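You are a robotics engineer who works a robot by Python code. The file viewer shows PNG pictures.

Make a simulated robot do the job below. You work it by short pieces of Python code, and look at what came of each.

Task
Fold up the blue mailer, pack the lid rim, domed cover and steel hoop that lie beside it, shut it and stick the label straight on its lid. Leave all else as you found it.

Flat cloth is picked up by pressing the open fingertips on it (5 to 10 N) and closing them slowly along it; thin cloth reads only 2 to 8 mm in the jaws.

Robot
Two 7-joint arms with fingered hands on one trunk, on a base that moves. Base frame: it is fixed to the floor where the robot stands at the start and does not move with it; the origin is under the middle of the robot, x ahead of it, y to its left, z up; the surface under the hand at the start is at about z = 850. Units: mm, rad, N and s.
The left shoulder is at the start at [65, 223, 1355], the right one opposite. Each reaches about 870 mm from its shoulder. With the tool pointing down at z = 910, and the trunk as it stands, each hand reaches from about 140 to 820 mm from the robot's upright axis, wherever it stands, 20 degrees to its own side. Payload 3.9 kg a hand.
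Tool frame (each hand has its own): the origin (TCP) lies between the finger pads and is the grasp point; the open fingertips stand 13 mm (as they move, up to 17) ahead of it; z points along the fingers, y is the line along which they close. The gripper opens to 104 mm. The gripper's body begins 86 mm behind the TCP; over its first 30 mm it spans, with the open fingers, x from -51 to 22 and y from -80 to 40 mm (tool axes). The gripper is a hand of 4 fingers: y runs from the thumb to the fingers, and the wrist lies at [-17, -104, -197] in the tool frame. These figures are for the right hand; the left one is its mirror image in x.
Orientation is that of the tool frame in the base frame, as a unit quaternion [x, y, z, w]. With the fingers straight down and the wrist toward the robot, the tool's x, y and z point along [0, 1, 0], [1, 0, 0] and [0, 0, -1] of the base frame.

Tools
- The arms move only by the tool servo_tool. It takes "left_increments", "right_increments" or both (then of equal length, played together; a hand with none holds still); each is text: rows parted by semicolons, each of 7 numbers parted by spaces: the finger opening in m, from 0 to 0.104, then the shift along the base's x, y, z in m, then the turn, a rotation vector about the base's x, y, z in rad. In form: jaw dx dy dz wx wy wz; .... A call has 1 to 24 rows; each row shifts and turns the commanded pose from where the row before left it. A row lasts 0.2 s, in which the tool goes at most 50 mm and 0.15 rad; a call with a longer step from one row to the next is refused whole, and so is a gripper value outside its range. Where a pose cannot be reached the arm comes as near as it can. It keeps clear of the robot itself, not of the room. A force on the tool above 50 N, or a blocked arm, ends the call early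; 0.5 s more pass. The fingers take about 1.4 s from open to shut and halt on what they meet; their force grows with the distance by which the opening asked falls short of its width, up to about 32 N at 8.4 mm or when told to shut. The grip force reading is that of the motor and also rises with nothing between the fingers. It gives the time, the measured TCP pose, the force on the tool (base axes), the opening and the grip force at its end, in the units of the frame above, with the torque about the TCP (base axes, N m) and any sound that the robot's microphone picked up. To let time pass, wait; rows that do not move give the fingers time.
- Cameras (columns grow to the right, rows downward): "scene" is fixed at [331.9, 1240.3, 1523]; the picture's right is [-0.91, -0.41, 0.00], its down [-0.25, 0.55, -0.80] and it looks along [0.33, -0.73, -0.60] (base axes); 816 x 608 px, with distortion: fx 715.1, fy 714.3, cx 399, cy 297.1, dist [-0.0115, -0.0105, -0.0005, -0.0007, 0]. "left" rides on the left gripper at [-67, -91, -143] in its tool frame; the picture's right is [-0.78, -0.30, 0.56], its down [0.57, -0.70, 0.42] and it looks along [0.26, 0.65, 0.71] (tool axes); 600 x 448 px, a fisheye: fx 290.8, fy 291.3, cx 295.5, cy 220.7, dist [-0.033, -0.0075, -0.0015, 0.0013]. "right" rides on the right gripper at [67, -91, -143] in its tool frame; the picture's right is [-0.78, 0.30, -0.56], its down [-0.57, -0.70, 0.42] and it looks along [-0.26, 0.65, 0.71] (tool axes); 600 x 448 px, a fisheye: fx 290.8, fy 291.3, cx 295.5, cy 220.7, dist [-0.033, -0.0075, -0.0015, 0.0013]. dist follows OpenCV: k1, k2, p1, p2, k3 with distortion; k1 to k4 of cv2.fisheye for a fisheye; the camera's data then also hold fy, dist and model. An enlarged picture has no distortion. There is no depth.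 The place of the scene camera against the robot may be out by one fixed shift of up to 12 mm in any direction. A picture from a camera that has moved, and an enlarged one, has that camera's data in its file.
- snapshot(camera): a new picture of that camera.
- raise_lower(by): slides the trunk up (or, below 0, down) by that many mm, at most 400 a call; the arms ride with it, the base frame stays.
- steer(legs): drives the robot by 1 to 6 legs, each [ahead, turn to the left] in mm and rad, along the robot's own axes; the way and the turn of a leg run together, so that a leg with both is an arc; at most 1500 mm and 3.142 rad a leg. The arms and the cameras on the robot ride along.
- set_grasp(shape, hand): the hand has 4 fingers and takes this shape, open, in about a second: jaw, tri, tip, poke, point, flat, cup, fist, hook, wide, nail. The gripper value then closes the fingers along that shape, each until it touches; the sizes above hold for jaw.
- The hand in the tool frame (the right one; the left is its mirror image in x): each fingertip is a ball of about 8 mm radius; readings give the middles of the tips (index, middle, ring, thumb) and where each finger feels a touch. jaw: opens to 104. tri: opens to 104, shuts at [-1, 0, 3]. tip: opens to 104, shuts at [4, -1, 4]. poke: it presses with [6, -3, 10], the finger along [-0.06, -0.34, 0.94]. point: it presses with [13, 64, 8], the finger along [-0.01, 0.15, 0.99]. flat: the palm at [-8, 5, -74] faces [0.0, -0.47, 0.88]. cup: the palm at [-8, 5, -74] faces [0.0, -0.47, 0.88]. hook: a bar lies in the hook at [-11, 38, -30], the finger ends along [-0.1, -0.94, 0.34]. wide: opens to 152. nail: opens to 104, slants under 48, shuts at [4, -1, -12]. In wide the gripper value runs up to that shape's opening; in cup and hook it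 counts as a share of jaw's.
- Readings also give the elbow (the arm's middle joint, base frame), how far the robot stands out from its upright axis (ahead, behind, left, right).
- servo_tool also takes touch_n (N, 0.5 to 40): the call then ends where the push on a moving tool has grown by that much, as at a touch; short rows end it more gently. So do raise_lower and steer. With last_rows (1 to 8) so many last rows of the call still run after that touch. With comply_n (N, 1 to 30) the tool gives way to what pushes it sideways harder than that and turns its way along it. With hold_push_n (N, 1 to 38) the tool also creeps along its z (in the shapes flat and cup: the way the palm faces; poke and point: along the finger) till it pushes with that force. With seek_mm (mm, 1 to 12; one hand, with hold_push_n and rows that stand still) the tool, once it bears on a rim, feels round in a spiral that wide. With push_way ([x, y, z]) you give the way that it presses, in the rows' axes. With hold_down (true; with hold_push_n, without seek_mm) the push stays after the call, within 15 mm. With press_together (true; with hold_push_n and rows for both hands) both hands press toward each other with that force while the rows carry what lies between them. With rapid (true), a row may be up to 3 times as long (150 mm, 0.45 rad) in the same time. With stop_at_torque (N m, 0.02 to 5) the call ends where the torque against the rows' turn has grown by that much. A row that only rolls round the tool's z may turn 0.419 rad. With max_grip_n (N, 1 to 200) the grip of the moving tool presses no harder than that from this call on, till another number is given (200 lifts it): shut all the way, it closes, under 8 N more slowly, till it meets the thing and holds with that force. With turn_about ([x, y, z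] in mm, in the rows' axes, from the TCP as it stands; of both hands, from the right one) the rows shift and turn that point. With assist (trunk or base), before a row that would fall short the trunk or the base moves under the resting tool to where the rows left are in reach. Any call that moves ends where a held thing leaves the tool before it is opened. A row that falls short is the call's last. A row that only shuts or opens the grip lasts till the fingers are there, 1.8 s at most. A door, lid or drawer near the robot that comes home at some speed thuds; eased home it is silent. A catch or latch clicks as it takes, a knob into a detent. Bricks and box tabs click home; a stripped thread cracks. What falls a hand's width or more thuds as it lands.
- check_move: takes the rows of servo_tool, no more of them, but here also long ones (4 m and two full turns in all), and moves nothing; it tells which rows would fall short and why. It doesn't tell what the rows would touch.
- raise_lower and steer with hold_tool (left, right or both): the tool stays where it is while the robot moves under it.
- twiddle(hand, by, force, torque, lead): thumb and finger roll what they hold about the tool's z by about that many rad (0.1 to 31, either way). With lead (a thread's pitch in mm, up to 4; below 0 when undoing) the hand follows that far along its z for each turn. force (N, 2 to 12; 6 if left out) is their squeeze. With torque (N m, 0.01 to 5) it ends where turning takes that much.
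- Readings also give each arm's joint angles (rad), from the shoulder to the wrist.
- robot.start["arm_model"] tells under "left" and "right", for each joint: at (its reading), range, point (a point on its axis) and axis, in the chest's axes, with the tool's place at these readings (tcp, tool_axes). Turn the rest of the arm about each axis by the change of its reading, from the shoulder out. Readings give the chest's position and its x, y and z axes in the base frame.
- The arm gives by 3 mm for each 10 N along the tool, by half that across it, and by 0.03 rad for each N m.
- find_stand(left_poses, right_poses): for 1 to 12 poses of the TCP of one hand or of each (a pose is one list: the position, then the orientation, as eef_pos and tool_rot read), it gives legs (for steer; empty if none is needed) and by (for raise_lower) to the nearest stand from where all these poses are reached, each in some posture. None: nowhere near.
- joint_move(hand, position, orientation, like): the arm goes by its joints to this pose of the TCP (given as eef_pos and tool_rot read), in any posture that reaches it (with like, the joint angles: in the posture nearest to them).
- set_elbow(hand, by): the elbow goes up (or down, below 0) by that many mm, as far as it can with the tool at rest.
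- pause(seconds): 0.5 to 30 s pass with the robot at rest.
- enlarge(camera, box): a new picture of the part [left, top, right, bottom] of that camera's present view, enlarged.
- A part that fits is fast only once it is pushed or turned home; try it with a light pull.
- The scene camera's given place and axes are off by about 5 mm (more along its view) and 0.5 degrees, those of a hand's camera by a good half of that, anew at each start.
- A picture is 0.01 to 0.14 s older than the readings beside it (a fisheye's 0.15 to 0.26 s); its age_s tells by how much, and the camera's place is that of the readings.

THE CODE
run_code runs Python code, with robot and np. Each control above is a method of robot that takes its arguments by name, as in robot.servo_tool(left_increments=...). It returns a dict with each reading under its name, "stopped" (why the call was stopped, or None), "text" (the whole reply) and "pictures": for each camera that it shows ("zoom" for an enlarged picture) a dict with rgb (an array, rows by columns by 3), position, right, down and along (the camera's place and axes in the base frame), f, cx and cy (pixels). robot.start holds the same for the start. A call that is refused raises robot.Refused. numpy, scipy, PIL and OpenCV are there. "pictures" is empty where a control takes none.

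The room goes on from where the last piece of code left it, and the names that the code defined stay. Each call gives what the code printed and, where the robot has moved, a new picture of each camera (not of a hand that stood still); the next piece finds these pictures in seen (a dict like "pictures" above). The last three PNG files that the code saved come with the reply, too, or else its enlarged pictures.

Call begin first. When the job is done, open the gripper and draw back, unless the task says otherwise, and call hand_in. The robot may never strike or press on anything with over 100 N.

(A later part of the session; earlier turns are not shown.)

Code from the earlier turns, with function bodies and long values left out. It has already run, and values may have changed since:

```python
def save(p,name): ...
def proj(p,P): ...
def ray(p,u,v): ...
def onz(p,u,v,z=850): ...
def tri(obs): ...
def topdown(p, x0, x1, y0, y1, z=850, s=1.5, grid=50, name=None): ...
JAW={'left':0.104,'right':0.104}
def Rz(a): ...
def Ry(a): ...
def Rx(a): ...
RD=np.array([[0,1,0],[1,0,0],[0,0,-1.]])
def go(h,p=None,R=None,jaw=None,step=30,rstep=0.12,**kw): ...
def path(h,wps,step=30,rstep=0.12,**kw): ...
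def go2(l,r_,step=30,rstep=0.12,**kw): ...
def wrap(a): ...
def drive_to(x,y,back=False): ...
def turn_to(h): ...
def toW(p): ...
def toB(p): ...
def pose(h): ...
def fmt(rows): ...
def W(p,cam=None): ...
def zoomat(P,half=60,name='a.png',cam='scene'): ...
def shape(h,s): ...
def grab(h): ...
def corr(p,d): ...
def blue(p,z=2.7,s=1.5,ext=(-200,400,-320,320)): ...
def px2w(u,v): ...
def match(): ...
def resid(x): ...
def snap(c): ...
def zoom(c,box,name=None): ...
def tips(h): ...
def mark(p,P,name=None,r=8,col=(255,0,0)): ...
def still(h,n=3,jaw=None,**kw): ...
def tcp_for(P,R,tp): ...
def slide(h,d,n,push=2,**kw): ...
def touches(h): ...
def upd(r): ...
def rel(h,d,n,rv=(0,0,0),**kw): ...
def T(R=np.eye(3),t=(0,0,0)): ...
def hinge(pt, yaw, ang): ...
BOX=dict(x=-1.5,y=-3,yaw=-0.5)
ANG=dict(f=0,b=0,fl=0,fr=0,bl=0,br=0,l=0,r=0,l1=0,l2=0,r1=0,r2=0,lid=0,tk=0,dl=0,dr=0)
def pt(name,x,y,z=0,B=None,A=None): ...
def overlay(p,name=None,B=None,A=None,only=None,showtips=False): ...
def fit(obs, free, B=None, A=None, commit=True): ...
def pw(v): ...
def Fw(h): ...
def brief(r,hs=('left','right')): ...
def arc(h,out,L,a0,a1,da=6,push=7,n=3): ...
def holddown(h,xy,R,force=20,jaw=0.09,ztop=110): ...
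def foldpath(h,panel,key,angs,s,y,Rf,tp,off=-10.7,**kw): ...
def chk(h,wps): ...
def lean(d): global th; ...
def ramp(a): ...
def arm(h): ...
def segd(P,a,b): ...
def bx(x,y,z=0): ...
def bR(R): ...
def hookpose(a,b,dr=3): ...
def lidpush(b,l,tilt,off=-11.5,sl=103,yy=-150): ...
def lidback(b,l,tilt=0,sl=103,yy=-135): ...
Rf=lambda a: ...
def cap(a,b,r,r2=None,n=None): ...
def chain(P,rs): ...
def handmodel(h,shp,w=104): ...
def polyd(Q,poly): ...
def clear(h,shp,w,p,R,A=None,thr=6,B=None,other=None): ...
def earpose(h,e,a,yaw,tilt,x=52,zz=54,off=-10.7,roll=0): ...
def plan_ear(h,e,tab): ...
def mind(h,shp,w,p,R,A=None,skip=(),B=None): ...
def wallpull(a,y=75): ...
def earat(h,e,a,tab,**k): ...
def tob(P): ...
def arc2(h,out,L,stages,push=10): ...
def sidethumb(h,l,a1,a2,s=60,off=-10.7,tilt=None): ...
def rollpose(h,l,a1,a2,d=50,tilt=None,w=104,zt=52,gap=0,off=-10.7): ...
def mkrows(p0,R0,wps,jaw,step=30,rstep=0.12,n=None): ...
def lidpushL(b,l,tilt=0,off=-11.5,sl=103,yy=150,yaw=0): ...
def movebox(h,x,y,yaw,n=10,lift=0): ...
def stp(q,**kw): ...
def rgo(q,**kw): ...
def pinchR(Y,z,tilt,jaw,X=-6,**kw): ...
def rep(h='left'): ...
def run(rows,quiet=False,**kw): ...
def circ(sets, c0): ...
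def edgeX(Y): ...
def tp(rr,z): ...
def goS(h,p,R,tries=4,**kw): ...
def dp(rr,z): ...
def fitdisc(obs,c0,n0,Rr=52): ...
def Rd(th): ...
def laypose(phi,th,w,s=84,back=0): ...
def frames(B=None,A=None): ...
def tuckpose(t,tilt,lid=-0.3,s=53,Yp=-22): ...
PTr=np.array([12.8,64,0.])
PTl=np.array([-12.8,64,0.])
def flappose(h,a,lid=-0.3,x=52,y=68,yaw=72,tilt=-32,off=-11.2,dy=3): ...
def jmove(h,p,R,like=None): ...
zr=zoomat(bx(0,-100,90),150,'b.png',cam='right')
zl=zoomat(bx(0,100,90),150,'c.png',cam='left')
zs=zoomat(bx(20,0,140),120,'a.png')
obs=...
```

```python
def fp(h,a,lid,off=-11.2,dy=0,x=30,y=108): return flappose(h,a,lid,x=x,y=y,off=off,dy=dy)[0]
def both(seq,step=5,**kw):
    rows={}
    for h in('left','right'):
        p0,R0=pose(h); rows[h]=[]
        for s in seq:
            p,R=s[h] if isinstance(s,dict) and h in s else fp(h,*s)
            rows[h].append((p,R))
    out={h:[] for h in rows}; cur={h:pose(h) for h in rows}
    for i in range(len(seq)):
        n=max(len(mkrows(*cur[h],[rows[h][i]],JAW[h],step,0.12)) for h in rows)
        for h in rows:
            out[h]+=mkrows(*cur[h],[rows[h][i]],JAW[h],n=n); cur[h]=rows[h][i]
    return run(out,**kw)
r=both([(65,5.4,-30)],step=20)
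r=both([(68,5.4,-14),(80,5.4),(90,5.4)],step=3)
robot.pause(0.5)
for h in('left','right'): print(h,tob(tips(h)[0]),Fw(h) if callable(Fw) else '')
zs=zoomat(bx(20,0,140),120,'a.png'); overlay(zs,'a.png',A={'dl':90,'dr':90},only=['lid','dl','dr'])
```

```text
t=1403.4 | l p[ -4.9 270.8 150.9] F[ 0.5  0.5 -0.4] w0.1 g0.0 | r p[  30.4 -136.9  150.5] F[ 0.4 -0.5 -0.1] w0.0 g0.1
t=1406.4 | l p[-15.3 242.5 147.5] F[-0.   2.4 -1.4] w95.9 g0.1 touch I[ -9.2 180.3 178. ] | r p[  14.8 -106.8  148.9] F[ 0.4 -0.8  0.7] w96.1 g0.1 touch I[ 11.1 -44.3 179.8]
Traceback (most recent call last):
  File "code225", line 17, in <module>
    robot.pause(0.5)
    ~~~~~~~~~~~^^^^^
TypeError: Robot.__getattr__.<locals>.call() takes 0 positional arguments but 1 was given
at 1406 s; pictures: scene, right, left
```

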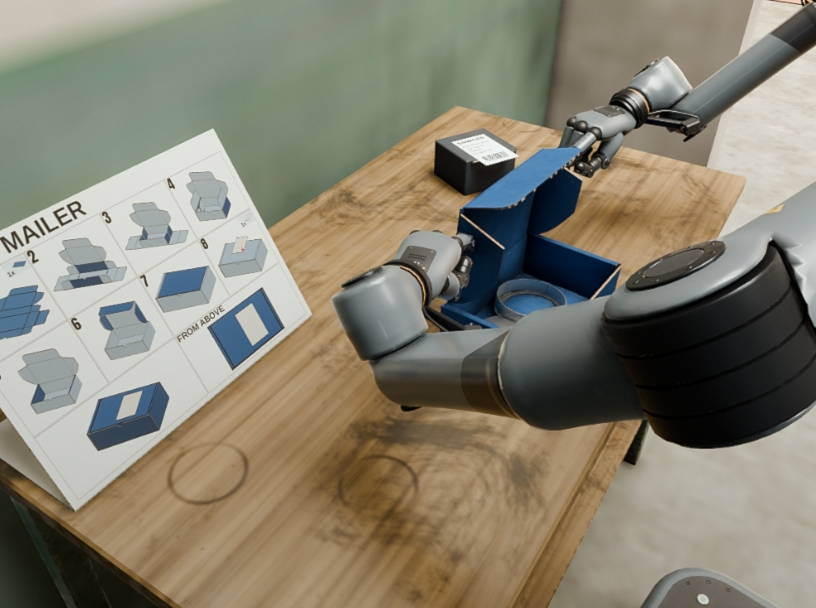

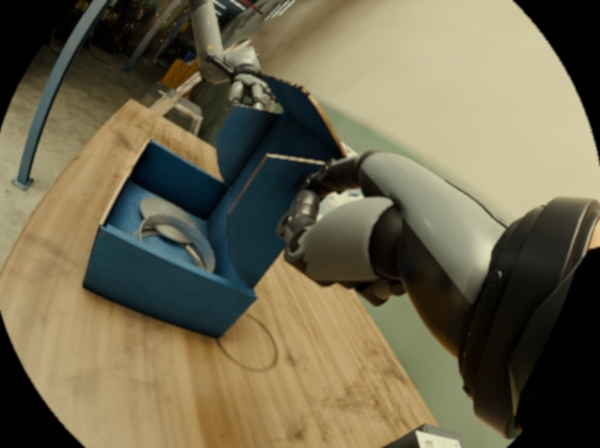

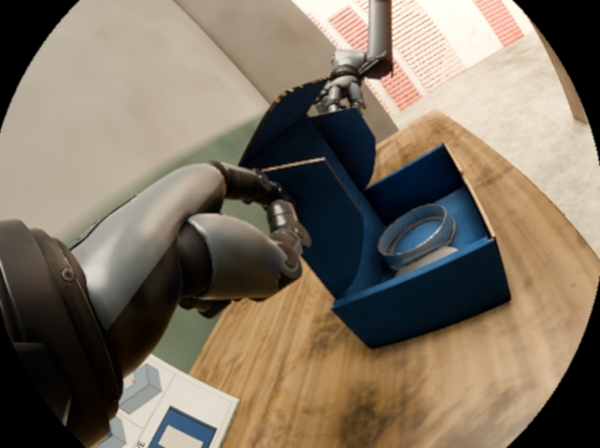

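```python
r=upd(robot.pause(seconds=0.6)); brief(r)
for h in('left','right'): print(h,tob(tips(h)[0]), [tob(t) for t in touches(h) if t is not None])
A={'dl':90,'dr':90}
zs=zoomat(bx(20,0,140),120,'a.png'); overlay(zs,'a.png',A=A,only=['lid','dl','dr'])
zr=zoomat(bx(20,-100,120),130,'b.png',cam='right'); zl=zoomat(bx(20,100,120),130,'c.png',cam='left')
overlay(zr,'b.png',A=A,only=['lid','dr','r']);overlay(zl,'c.png',A=A,only=['lid','dl','l'])
```

```text
t=1407.0 | l p[-15.5 242.8 147.2] F[ 0.4  2.3 -0.9] w0.0 g0.0 touch I[ -7.5 179.2 179.4] | r p[  15.1 -106.8  149. ] F[ 0.  -1.3 -0.1] w96.1 g0.1 touch I[ 11.8 -44.4 180.2]
left [ 41.1 121.  181.1] [array([ 39.4, 112. , 179.4])]
right [  40.9 -120.4  182.3] [array([  39.1, -112.5,  180.2])]
at 1407 s; pictures: scene, left, a.png, b.png, c.png
```

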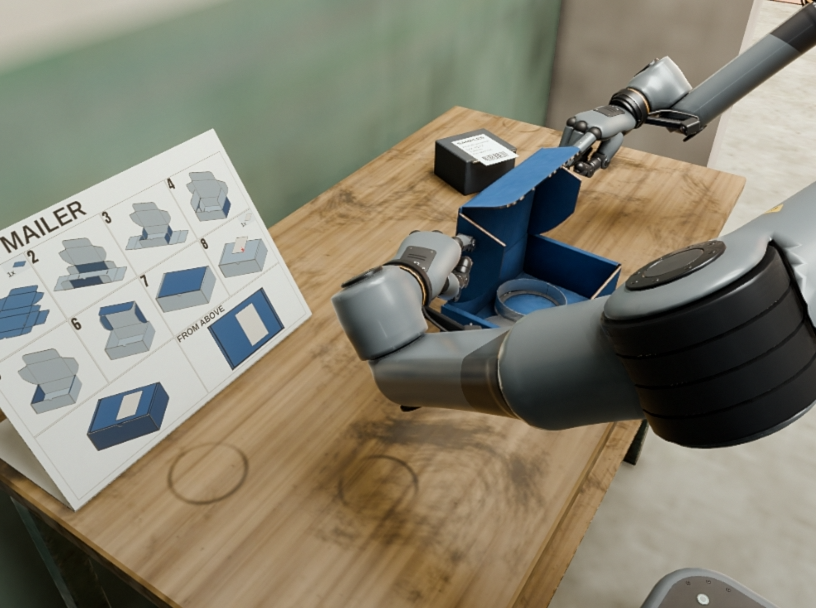

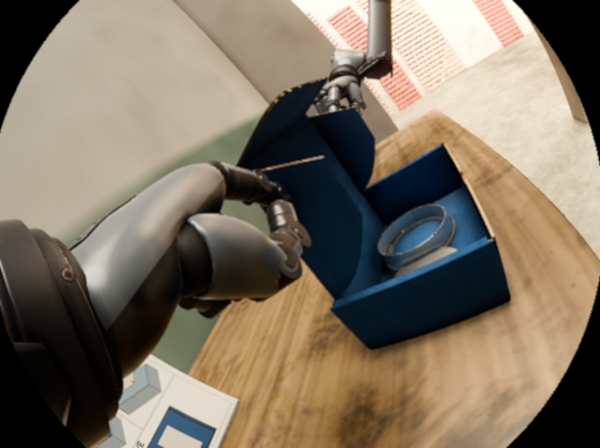

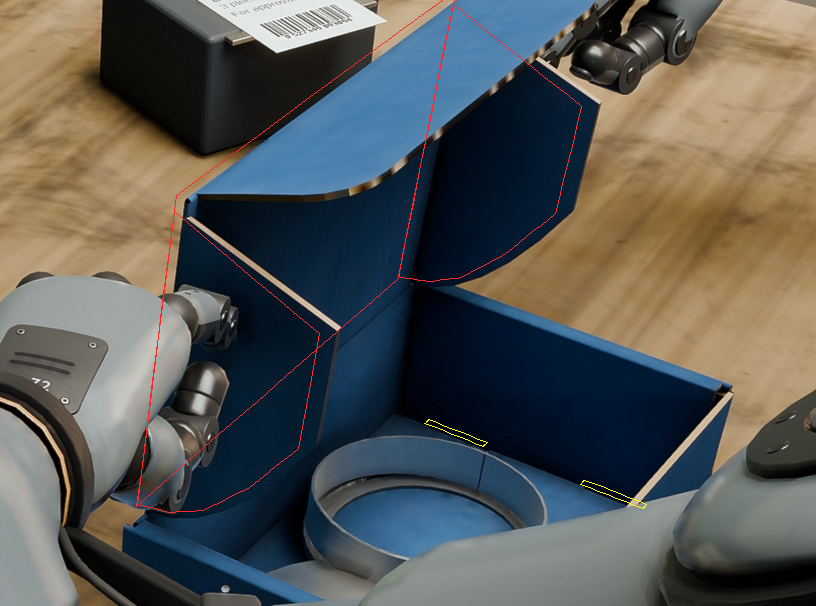

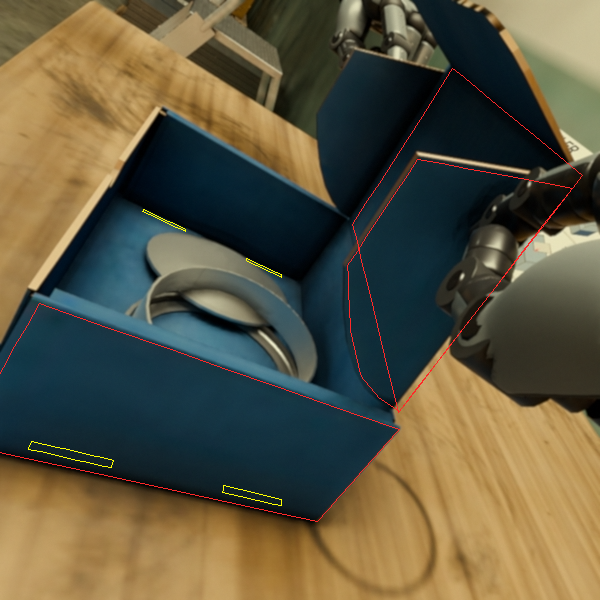

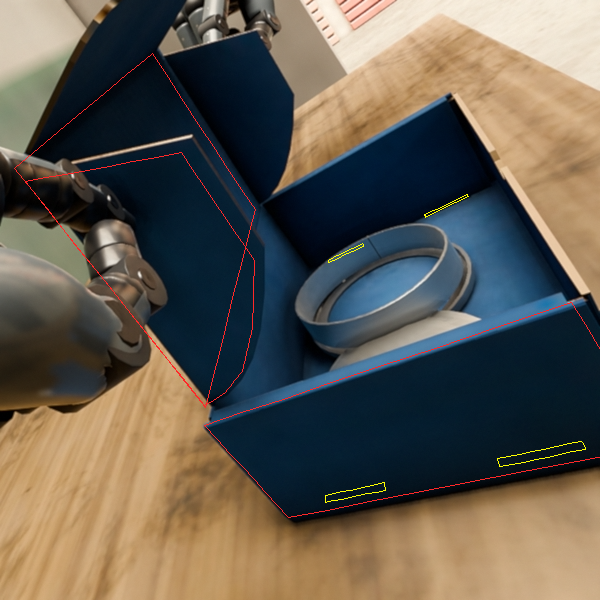

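```python
def trib(o):
    X,res=tri(o); return tob(X).round(1),np.round(res,1)
print('dl tip',trib([(zs,340,328),(zl,192,136),(zr,353,49)]))
print('dr tip',trib([(zs,601,103),(zr,418,153),(zl,258,33)]))
print('dl tip (hands)',trib([(zl,192,136),(zr,353,49)]),'dr',trib([(zr,418,153),(zl,258,33)]))
print('dl mid',trib([(zs,319,444),(zl,264,245),(zr,317,112)]))
print('dr mid',trib([(zs,574,209),(zl,295,95),(zr,345,262)]))
print('FR top', trib([(zs,729,388),(zl,450,95),(zr,33,293)]))
print('FL top', trib([(zl,590,296),(zr,161,106)]))
```

```text
dl tip (array([ -0.4, 102.2, 190.9]), array([0.7, 0.3, 0.7]))
dr tip (array([  -0.4, -115.3,  190.3]), array([1.1, 2.2, 1.9]))
dl tip (hands) (array([ -0.1, 100.9, 191.1]), array([0.3, 0.3])) dr (array([   0.3, -113.4,  190.3]), array([1.9, 1.9]))
dl mid (array([  2.9, 104.1, 138.9]), array([1.1, 0.6, 1.8]))
dr mid (array([   2.8, -114. ,  138.2]), array([1. , 1.2, 1.6]))
FR top (array([ -79.7, -116.9,   76.3]), array([0.6, 1.2, 0.6]))
FL top (array([-80.8, 122.4,  77.8]), array([1.3, 1.3]))
at 1407 s; pictures: none, as the robot has not moved
```

```python
c=bx(0,2.5); BOX['x'],BOX['y']=c[0],c[1]
r=both([(99,6,-11.2,1.5)],step=2)
r=upd(robot.pause(seconds=0.6)); brief(r)
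for h in('left','right'): print(h,tob(tips(h)[0]), [tob(t) for t in touches(h) if t is not None])
A={'dl':99,'dr':99,'lid':6}
zs=zoomat(bx(20,0,140),120,'a.png'); overlay(zs,'a.png',A=A,only=['lid','dl','dr'])
zr=zoomat(bx(20,-100,120),130,'b.png',cam='right'); zl=zoomat(bx(20,100,120),130,'c.png',cam='left')
overlay(zr,'b.png',A=A,only=['lid','dr','dl','r']);overlay(zl,'c.png',A=A,only=['lid','dl','dr','l'])
```

```text
t=1408.6 | l p[-17.7 241.1 148.2] F[-0.3  3.3  0.3] w0.0 g0.0 touch I[ -9.9 177.4 180. ] | r p[  11.4 -103.   147.5] F[ 1.7 -1.6 -0.4] w0.0 g0.1 touch I[  7.8 -38.3 178.4]
t=1409.2 | l p[-18.1 240.9 148. ] F[0.1 1.6 0.3] w96.2 g0.1 touch I[-10.1 177.3 180.7] | r p[  11.3 -102.7  147.7] F[ 0.5 -2.  -0.1] w95.8 g0.1 touch I[  7.6 -37.4 178.2]
left [ 38.4 116.8 181.7] [array([ 36.6, 107.8, 180.7])]
right [  38.3 -118.3  180.3] [array([  35.6, -107.6,  178.2])]
at 1409 s; pictures: scene, right, left, a.png, b.png, c.png
```

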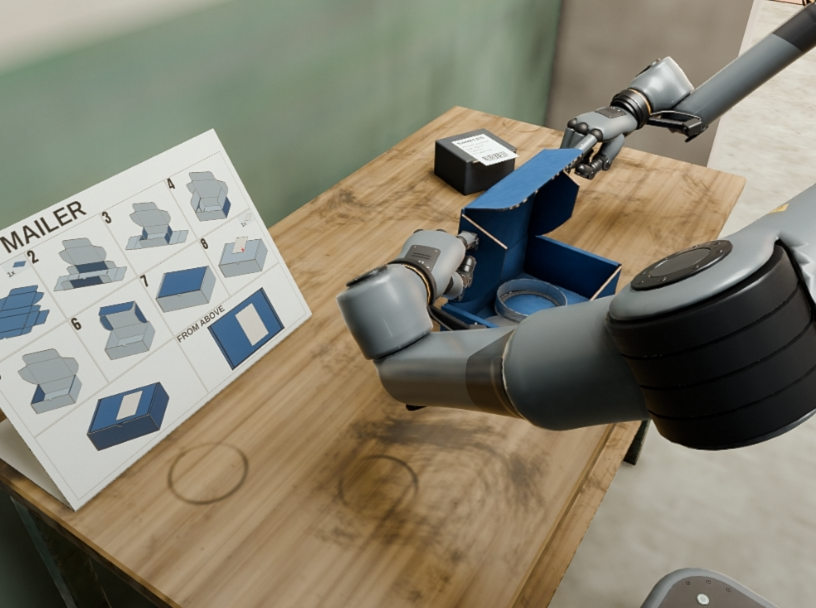

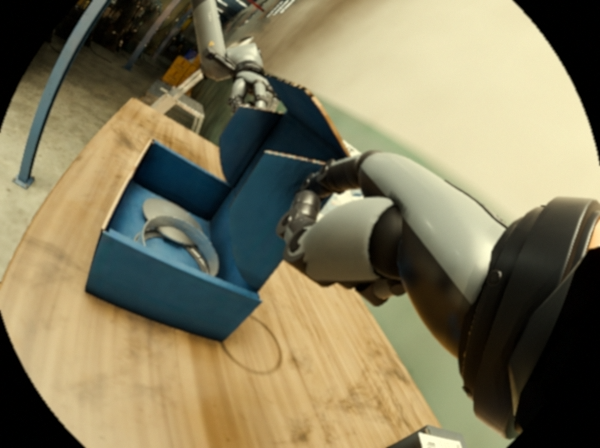

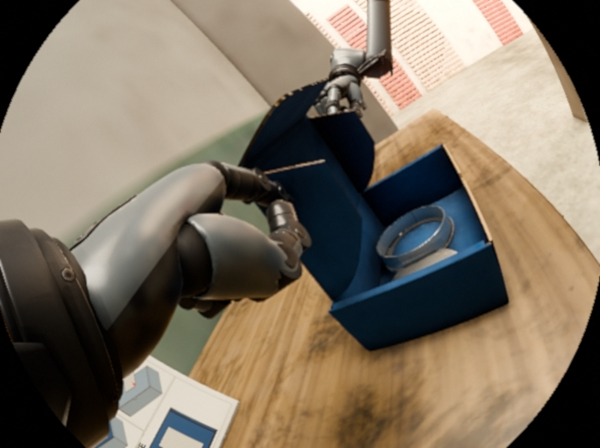

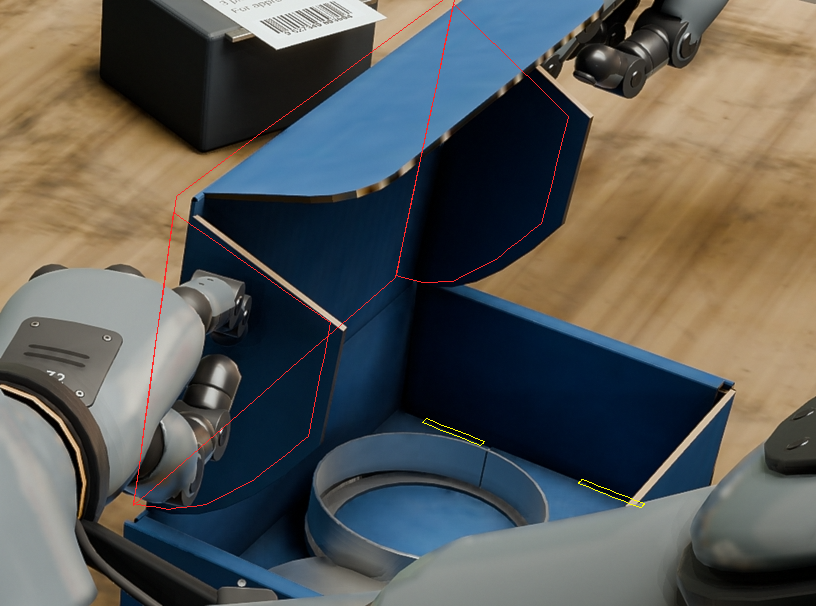

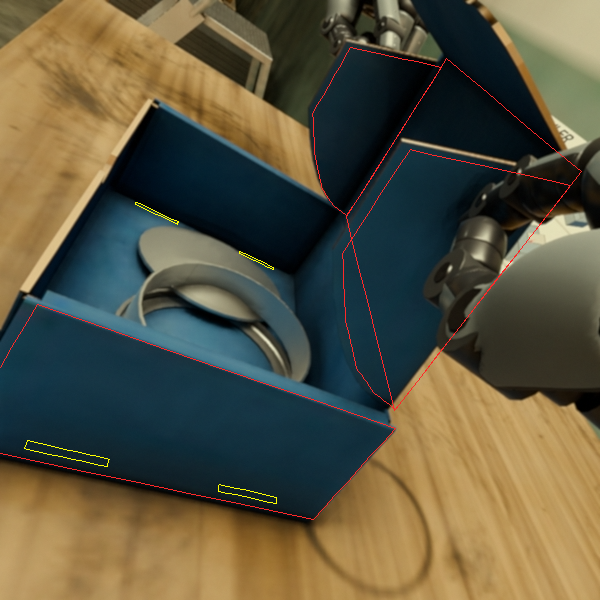

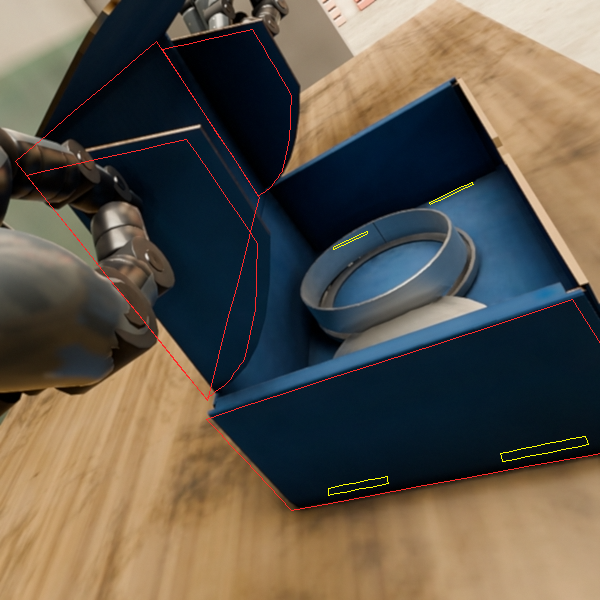

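```python
print('dl tip',trib([(zs,346,328),(zl,200,127),(zr,348,42)]))
print('dr tip',trib([(zs,593,117),(zr,403,140),(zl,262,20)]))
print('dr mid',trib([(zs,565,223),(zl,300,84)]))
print('FR top', trib([(zs,731,386),(zl,455,80),(zr,25,294)]))
print('FL top', trib([(zl,585,286),(zr,153,100)]))
print('hinge R',trib([(zs,416,286),(zl,262,197),(zr,389,408)]))
print('hinge L',trib([(zs,150,510),(zl,214,394),(zr,343,212)]))
print('lid corner L',trib([(zs,198,198),(zr,443,63)]))
```

```text
dl tip (array([ -1.6,  97.1, 189.5]), array([1.5, 1.2, 2.2]))
dr tip (array([  -3.7, -103.8,  189.8]), array([1.3, 1.4, 0.3]))
dr mid (array([  -1. , -100.9,  138.3]), array([0.6, 0.6]))
FR top (array([ -81. , -118.4,   76.8]), array([0.6, 1.1, 0.5]))
FL top (array([-80.4, 117.9,  77.6]), array([1.4, 1.4]))
hinge R (array([  72.4, -109.4,   76.6]), array([4.8, 3.5, 1.7]))
hinge L (array([ 71.9, 108.4,  78.9]), array([1.7, 0.5, 1.3]))
lid corner L (array([ 62.6,  99.5, 220.8]), array([0.1, 0.1]))
at 1409 s; pictures: none, as the robot has not moved
```

```python
ANG.update(b=92,lid=2.5,dl=100,dr=97)
H0=np.array([73.4,0,77.])
P0={h:tob(pose(h)[0]+pose(h)[1]@(PTr if h=='right' else PTl)) for h in('left','right')}; R0_={h:pose(h)[1] for h in P0}
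P0['right'][1]+=1.5; P0['left'][1]-=0.3
print(P0)
def arc(d,dy=0):
    o={}
    for h in P0:
        P=H0+Ry(-d)@(P0[h]-H0)+np.array([0,dy*(1 if h=='right' else -1),0])
        o[h]=(tcp_for(bx(*P),R0_[h],PTr if h=='right' else PTl),R0_[h])
    return o
print(tob(arc(25)['left'][0]))
r=both([arc(0)]+[arc(d) for d in np.arange(2.5,25.1,2.5)],step=5)
r=upd(robot.pause(seconds=0.6)); brief(r)
for h in('left','right'): print(h,tob(tips(h)[0]), [tob(t) for t in touches(h) if t is not None])
A={'lid':27.5}
zs=zoomat(bx(0,0,120),120,'a.png'); overlay(zs,'a.png',A=A,only=['lid','dl','dr'])
zr=zoomat(bx(20,-100,100),130,'b.png',cam='right'); zl=zoomat(bx(20,100,100),130,'c.png',cam='left')
overlay(zr,'b.png',A=A,only=['lid','dr','dl','r']);overlay(zl,'c.png',A=A,only=['lid','dl','dr','l'])
```

```text
{'left': array([ 38.9, 116.2, 182.1]), 'right': array([  38.2, -115.6,  181.2])}
[ -7.  171.6 123.6]
t=1411.9 | l p[-59.6 236.1 125.2] F[0.1 1.1 0.5] w0.4 g0.1 touch I[-46.5 174.2 156.7] | r p[ -31.3 -104.   123.3] F[0.4 0.1 0.6] w95.8 g0.0 touch I[-28.  -41.3 155.1]
t=1412.5 | l p[-59.7 236.6 125.1] F[0.  0.5 0. ] w95.9 g0.1 touch I[-44.6 176.8 157.1] | r p[ -31.  -104.4  122.9] F[-0.1 -0.6 -0.1] w95.8 g0.0 touch I[-27.6 -42.9 153.4]
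left [ -3.4 116.8 158.2] [array([  2.2, 110.3, 157.1])]
right [  -5.5 -117.   155.9] [array([   0.1, -110. ,  153.4])]
at 1413 s; pictures: scene, right, left, a.png, b.png, c.png
```

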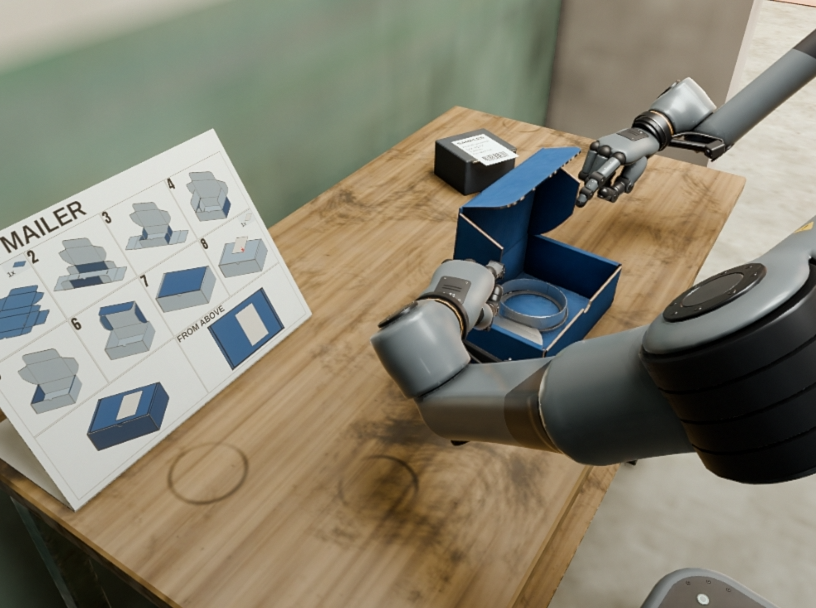

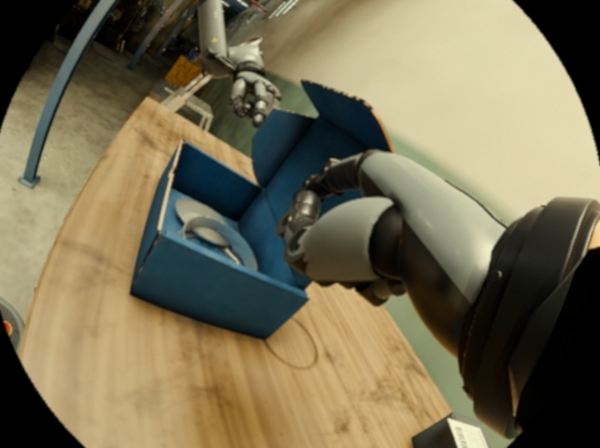

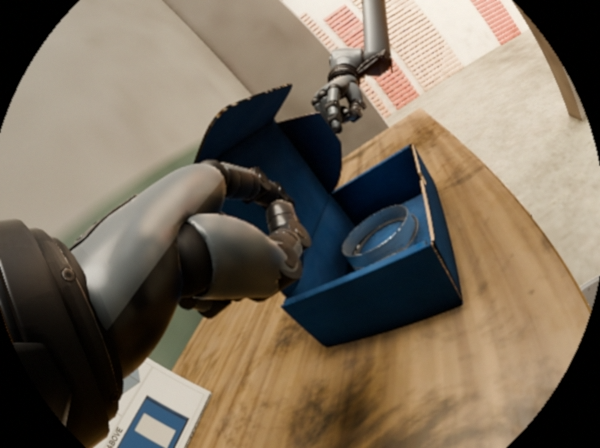

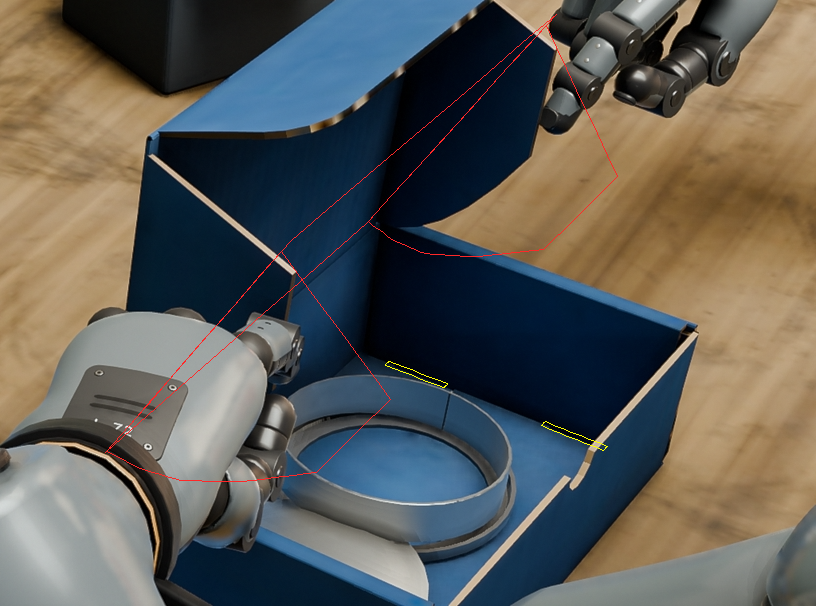

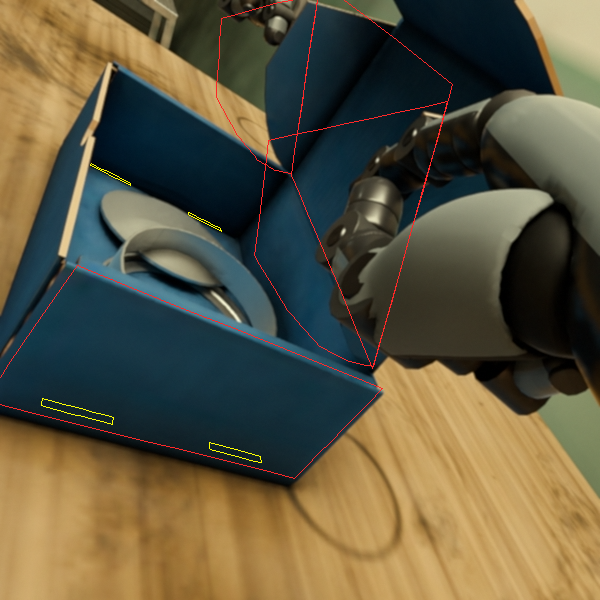

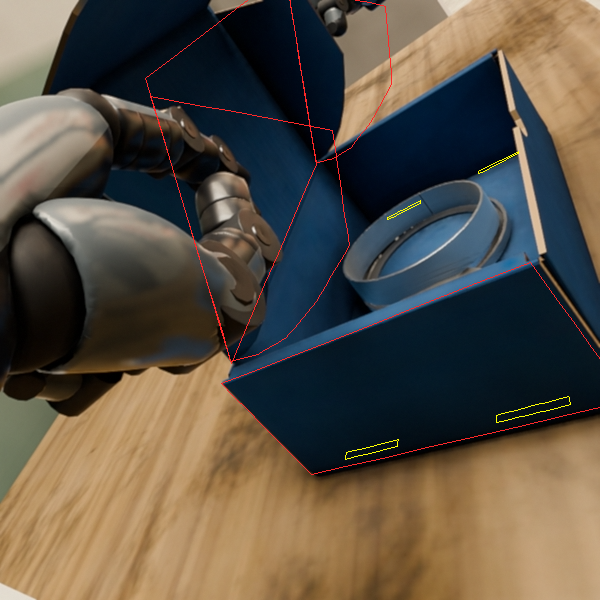

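```python
r=both([arc(25,dy=-45)],step=10)
def Lpose(h,th,a=100,x=32,y=116,yaw=33,roll=12,tilt=0,frac=0.8,gap=0,gy=0,w=None):
    # th: lid angle from vertical. returns (p,R,jaw mm)
    sg=1 if h=='right' else -1
    Rl=Ry(-th)
    Rh=Ry(-frac*th+tilt)@Rx(sg*roll)@Rz(sg*yaw)@RD
    ca,sa=np.cos(np.radians(a)),np.sin(np.radians(a))
    Tq=np.array([-x*sa,-sg*(109+x*ca),y])+(10.5+gy)*np.array([ca,-sg*sa,0])   # thumb ball, lid-local
    Rloc=Rl.T@Rh
    def idx(w): 
        t=w/104; return np.array([sg*(7+5*t),w/2+8,4-t]), np.array([0,-w/2-8.5,3-2*t])
    if w is None:
        ws=np.linspace(0,104,209); e=[(Tq+Rloc@(idx(v)[0]-idx(v)[1]))[0]-(9.8+gap) for v in ws]; w=ws[np.argmin(np.abs(e))]
    Tb=H0+Rl@Tq
    p=Tb-Rh@idx(w)[1]
    return bx(*p),bR(Rh),w
for h in('left','right'):
    for th in(5,20,40,58):
        p,R,w=Lpose(h,th); A={'lid':th-2,'dl':100,'dr':100}
        print(h,th,tob(p).round(0),w,clear(h,'jaw',w,p,R,A=A,thr=8))
    chk(h,[Lpose(h,th)[:2] for th in(5,20,40,58)])
```

```text
t=1414.0 | l p[-64.  283.2 123.5] F[-0.2  0.6  0.1] w0.0 g0.1 | r p[ -24.6 -150.6  122.4] F[-0.4  0.5  0.1] w0.2 g0.1
left 5 [ 54.  99. 197.] 40.5 I-lid -1, T-dl -1
left 20 [ 24.  99. 186.] 40.5 I-lid -1, T-dl -1
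left 40 [ -9.  99. 162.] 40.0 I-lid -1, T-dl -1
left 58 [-30.  99. 131.] 40.0 I-lid -1, T-dl -1
every row is in reach
left fingertips at the last pose, as now bent (base frame): [[512.0, 450.0, 1021.0], [465.0, 530.0, 1018.0], [473.0, 547.0, 1024.0], [479.0, 476.0, 1015.0]]
right 5 [ 54. -99. 197.] 40.5 I-lid -1, T-dr -1
right 20 [ 24. -99. 186.] 40.5 I-lid -1, T-dr -1
right 40 [ -9. -99. 162.] 40.0 I-lid -1, T-dr -1
right 58 [-30. -99. 131.] 40.0 I-lid -1, T-dr -1
every row is in reach
right fingertips at the last pose, as now bent (base frame): [[490.0, 345.0, 1022.0], [415.0, 290.0, 1018.0], [416.0, 272.0, 1026.0], [450.0, 335.0, 1015.0]]
at 1414 s; pictures: scene, right, left
```

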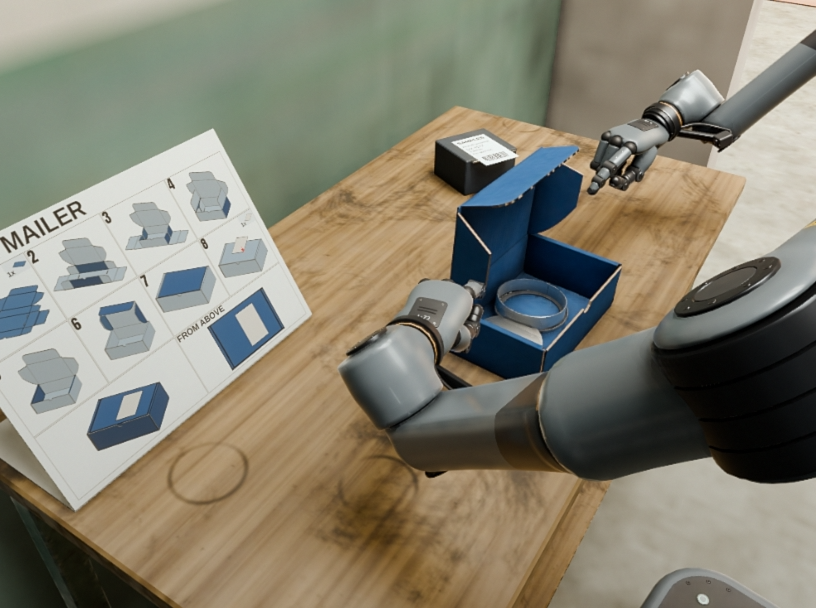

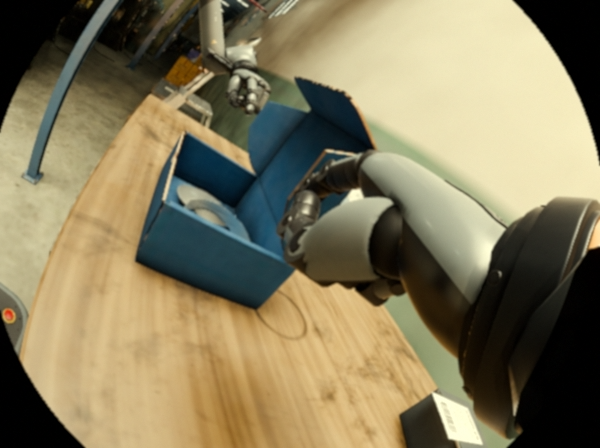

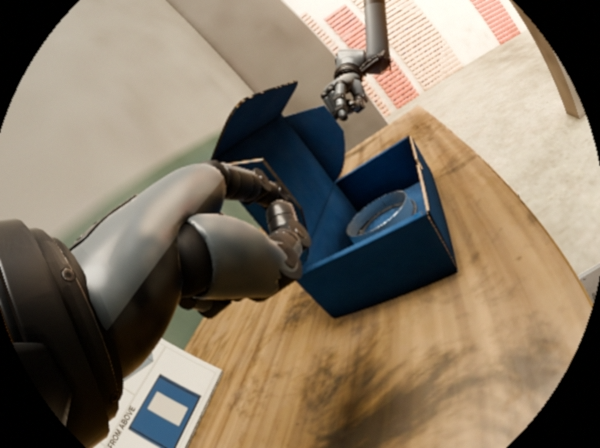

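```python
Rb0=bR(np.eye(3))
def Ls(th,dy=0,dx=0,dz=0,**k):
    o={}
    for h in('left','right'):
        p,R,w=Lpose(h,th,**k); sg=1 if h=='right' else -1
        o[h]=(p+Rb0@np.array([dx,-sg*dy,dz]),R)
    return o
r=both([{h:(pose(h)[0]+[0,0,70],pose(h)[1]) for h in('left','right')}],step=25)
for h in('left','right'): shape(h,'jaw')
print(JAW)
r=both([Ls(5,dy=100,dx=6,dz=10)],step=25)
r=run({h:[[0.041,0,0,0,0,0,0]]*3 for h in('left','right')})
r=both([Ls(5,dy=25,dx=6)],step=15)
r=upd(robot.pause(seconds=0.6)); brief(r)
for h in('left','right'): print(h,[tob(t).round(0) for t in tips(h)])
zs=zoomat(bx(20,0,150),120,'a.png'); overlay(zs,'a.png',A={'dl':75,'dr':68},only=['lid','dl','dr'])
```

```text
t=1415.1 | l p[-63.4 282.1 194.3] F[-0.3 -0.4 -0.6] w0.0 g0.1 | r p[ -24.2 -149.8  192.4] F[-0.1  0.9  0.4] w0.2 g0.1
left jaw [[-12.6, 58.8, 2.4], [11.2, 50.8, 4.2], [34.1, 52.1, 1.9], [-0.6, -54.6, 3.9]] 91.5 None
right jaw [[12.5, 56.1, 4.1], [-11.3, 55.9, 4.5], [-34.6, 51.9, 1.4], [1.8, -55.6, 3.8]] 93.8 None
{'left': 0.104, 'right': 0.104}
t=1419.1 | l p[  5.7 269.7 206.5] F[ 0.5  0.1 -0.3] w94.4 g0.1 | r p[  38.3 -126.1  208.8] F[ 1.7  0.7 -0.2] w102.7 g0.1
t=1421.8 | l p[  5.3 269.9 206.1] F[-0.1 -0.1 -0.2] w41.8 g0.1 | r p[  38.3 -125.6  208.9] F[0.1 0.  0. ] w40.1 g0.2
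t=1423.4 | l p[ 12.9 194.8 197.5] F[ 0.2 -0.4  0.2] w41.8 g0.1 | r p[ 34.8 -50.6 196.7] F[-0.4 -1.  -1.1] w40.1 g0.1
t=1424.0 | l p[ 12.6 195.1 197.4] F[ 0.1 -0.2 -0.1] w41.8 g0.0 | r p[ 34.6 -50.8 196.8] F[ 0.1  0.3 -0.3] w40.1 g0.1
left [array([ 80., 101., 200.]), array([ 90., 118., 198.]), array([102., 134., 198.]), array([ 37., 139., 189.])]
right [array([  79., -100.,  198.]), array([  91., -116.,  196.]), array([ 102., -134.,  197.]), array([  37., -138.,  189.])]
at 1424 s; pictures: scene, right, left, a.png
```

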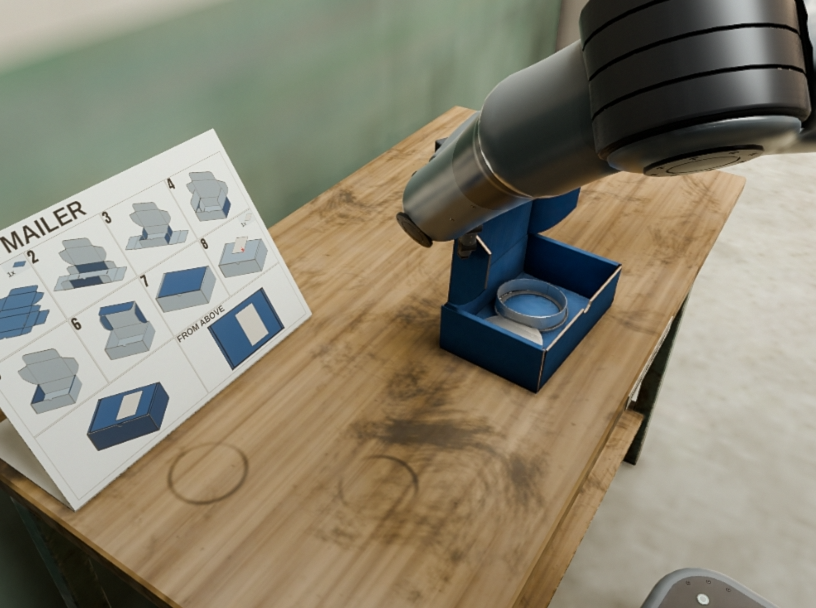

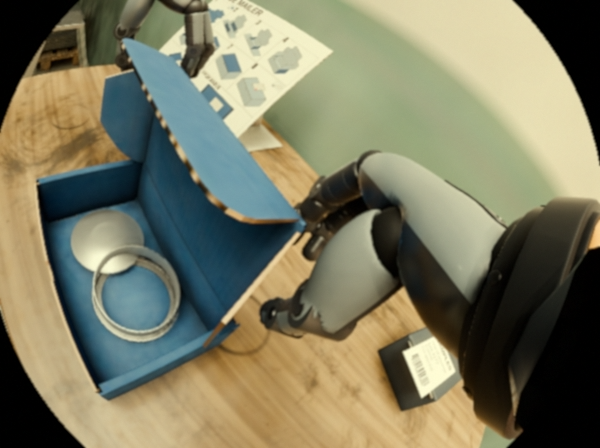

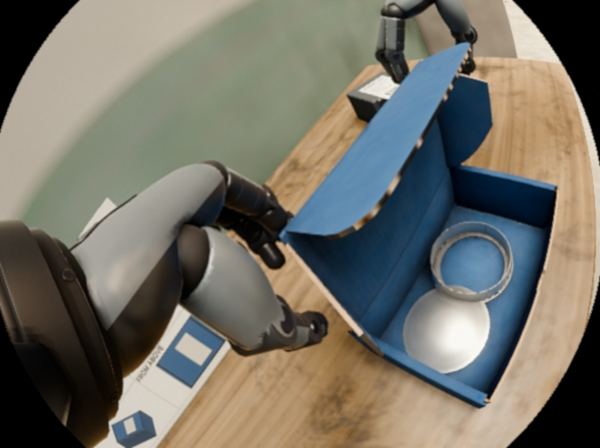

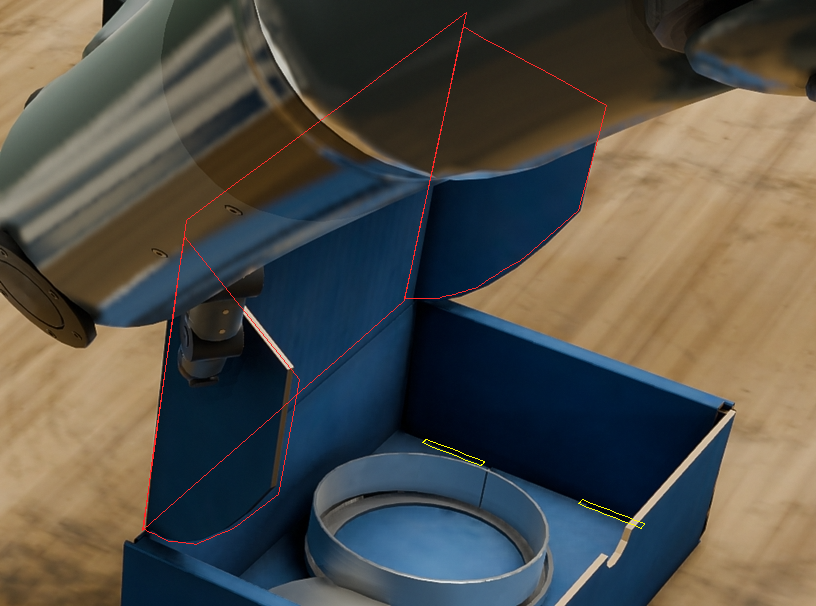

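```python
r=both([Ls(5,dy=10,dx=5),Ls(5,dy=0,dx=2)],step=3)
r=upd(robot.pause(seconds=0.6)); brief(r)
def rep():
    for h in('left','right'): print(h,[tob(t).round(0) for t in tips(h)],'touch',[None if t is None else tob(t).round(0) for t in touches(h)])
rep()
def views(A,c=(20,0,120),half=170,only=('lid','dl','dr','tk')):
    global zs,zr,zl
    zs=zoomat(bx(*c),110,'a.png'); overlay(zs,'a.png',A=A,only=list(only))
    zr=zoomat(bx(c[0],-50,c[2]),half,'b.png',cam='right'); zl=zoomat(bx(c[0],50,c[2]),half,'c.png',cam='left')
    overlay(zr,'b.png',A=A,only=list(only)+['r']);overlay(zl,'c.png',A=A,only=list(only)+['l'])
views({'dl':100,'dr':100,'lid':3})
```

```text
t=1426.2 | l p[  7.9 169.  196.5] F[ 1.2  1.5 -0.7] w40.4 g0.1 touch I[ 22.4 146.4 197.7] T[-15.7 175.2 188.6] | r p[ 27.1 -29.1 195.3] F[-0.2 -1.8 -0.6] w40.9 g0.1 touch T[  3.2 -39.3 186.9]
t=1426.8 | l p[  7.9 169.3 196.2] F[ 0.5  1.7 -0.3] w43.5 g8.4 touch I[ 22.3 146.6 197.9] T[-16.3 175.2 188.4] | r p[ 27.2 -29.  195.4] F[ 0.  -1.7 -0.8] w41.0 g0.1 touch T[  4.4 -37.6 188.5]
left [array([ 72.,  75., 198.]), array([ 83.,  92., 197.]), array([ 95., 110., 196.]), array([ 30., 114., 189.])] touch [array([ 66.,  74., 198.]), None, None, array([ 30., 106., 188.])]
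right [array([ 74., -78., 197.]), array([ 86., -94., 195.]), array([  97., -112.,  196.]), array([  32., -117.,  189.])] touch [None, None, None, array([  32., -107.,  188.])]
at 1427 s; pictures: scene, right, left, a.png, b.png, c.png
```

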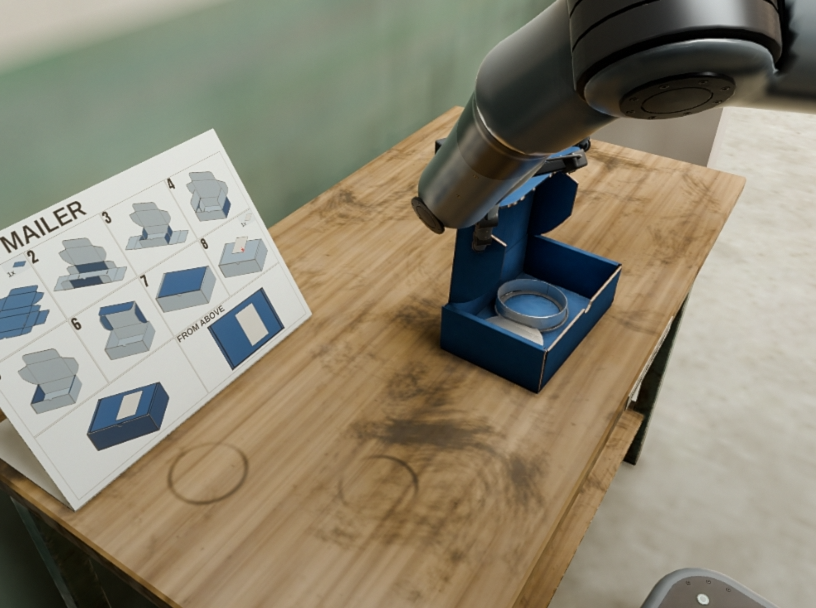

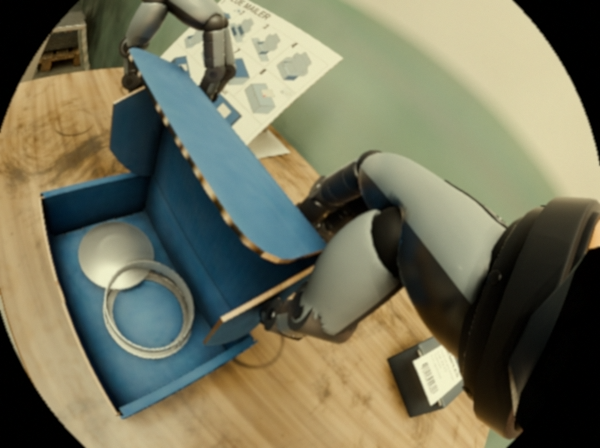

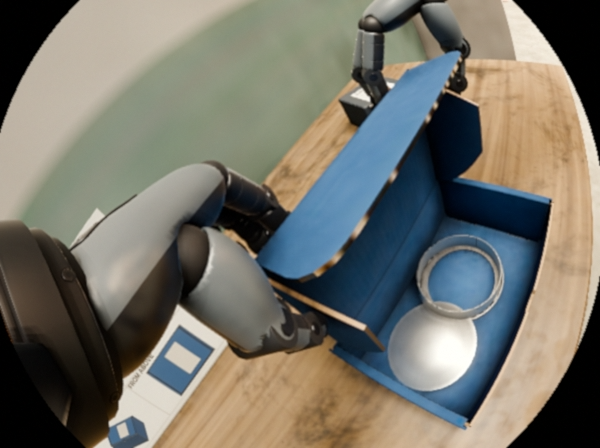

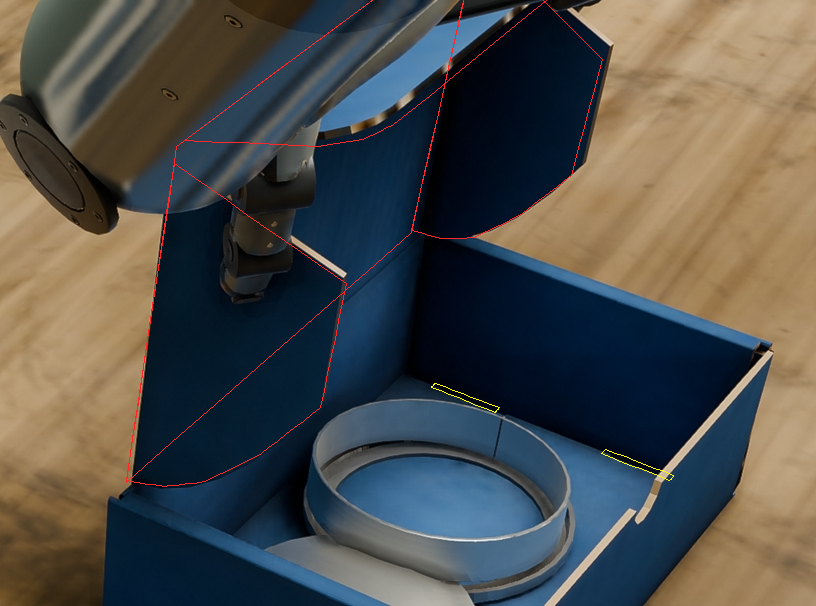

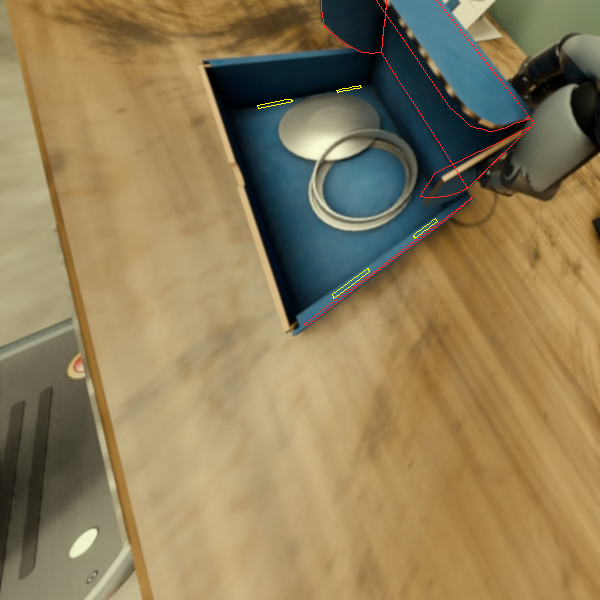

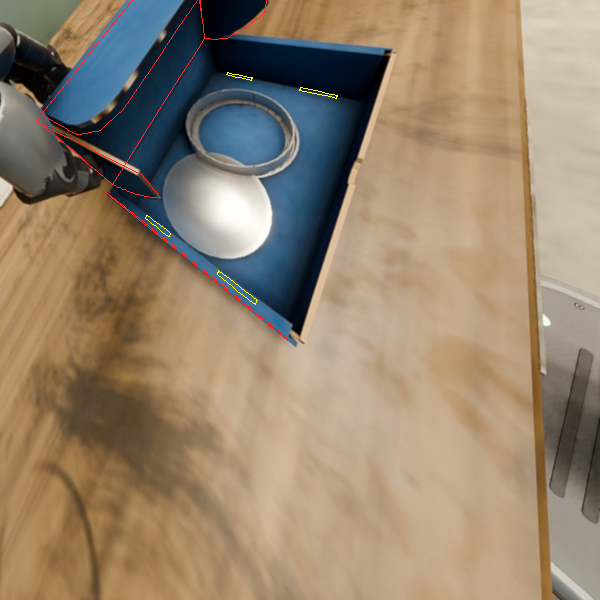

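```python
def La(th,**k):
    o=Ls(th,**k); o['right']=(o['right'][0]+Rb0@np.array([-1,2.,0]),o['right'][1]); return o
for ths in([5,7.5,10,12.5],[15,17.5,20,22]):
    r=both([La(t) for t in ths],step=6)
    if r['stopped']: break
r=upd(robot.pause(seconds=0.6)); brief(r); rep()
views({'dl':100,'dr':100,'lid':20},c=(20,0,120),half=110)
```

```text
t=1428.1 | l p[ -7.3 169.6 192.9] F[0.4 1.6 1.1] w38.4 g0.7 touch I[  4.  148.7 194.1] T[-26.9 175.4 184.3] | r p[  7.9 -26.5 192.7] F[ 0.3 -0.7 -0.7] w41.0 g0.1 touch T[-13.3 -34.9 183.7]
t=1429.5 | l p[-25.9 167.4 184.9] F[0.3 3.  1.5] w38.9 g1.1 touch I[-14.2 144.9 189.3] T[-45.4 173.5 172.5] | r p[ -8.4 -27.2 185.3] F[-0.2 -2.1 -0.4] w41.0 g0.1 touch T[-28.  -36.9 173.1]
t=1430.1 | l p[-25.9 167.4 184.9] F[0.9 2.  2.2] w38.9 g0.2 touch I[-14.  145.8 188.8] T[-45.2 174.1 172.9] | r p[ -8.4 -27.2 185.4] F[-0.2 -1.3  0.7] w38.9 g0.0 touch T[-28.5 -36.7 172.5]
left [array([ 35.,  77., 191.]), array([ 48.,  93., 191.]), array([ 54., 114., 193.]), array([  1., 114., 172.])] touch [array([ 30.,  77., 189.]), None, None, array([  1., 108., 173.])]
right [array([ 38., -73., 191.]), array([ 50., -89., 192.]), array([  60., -107.,  195.]), array([  -0., -111.,  171.])] touch [None, None, None, array([  -0., -104.,  172.])]
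at 1430 s; pictures: scene, right, left, a.png, b.png, c.png
```

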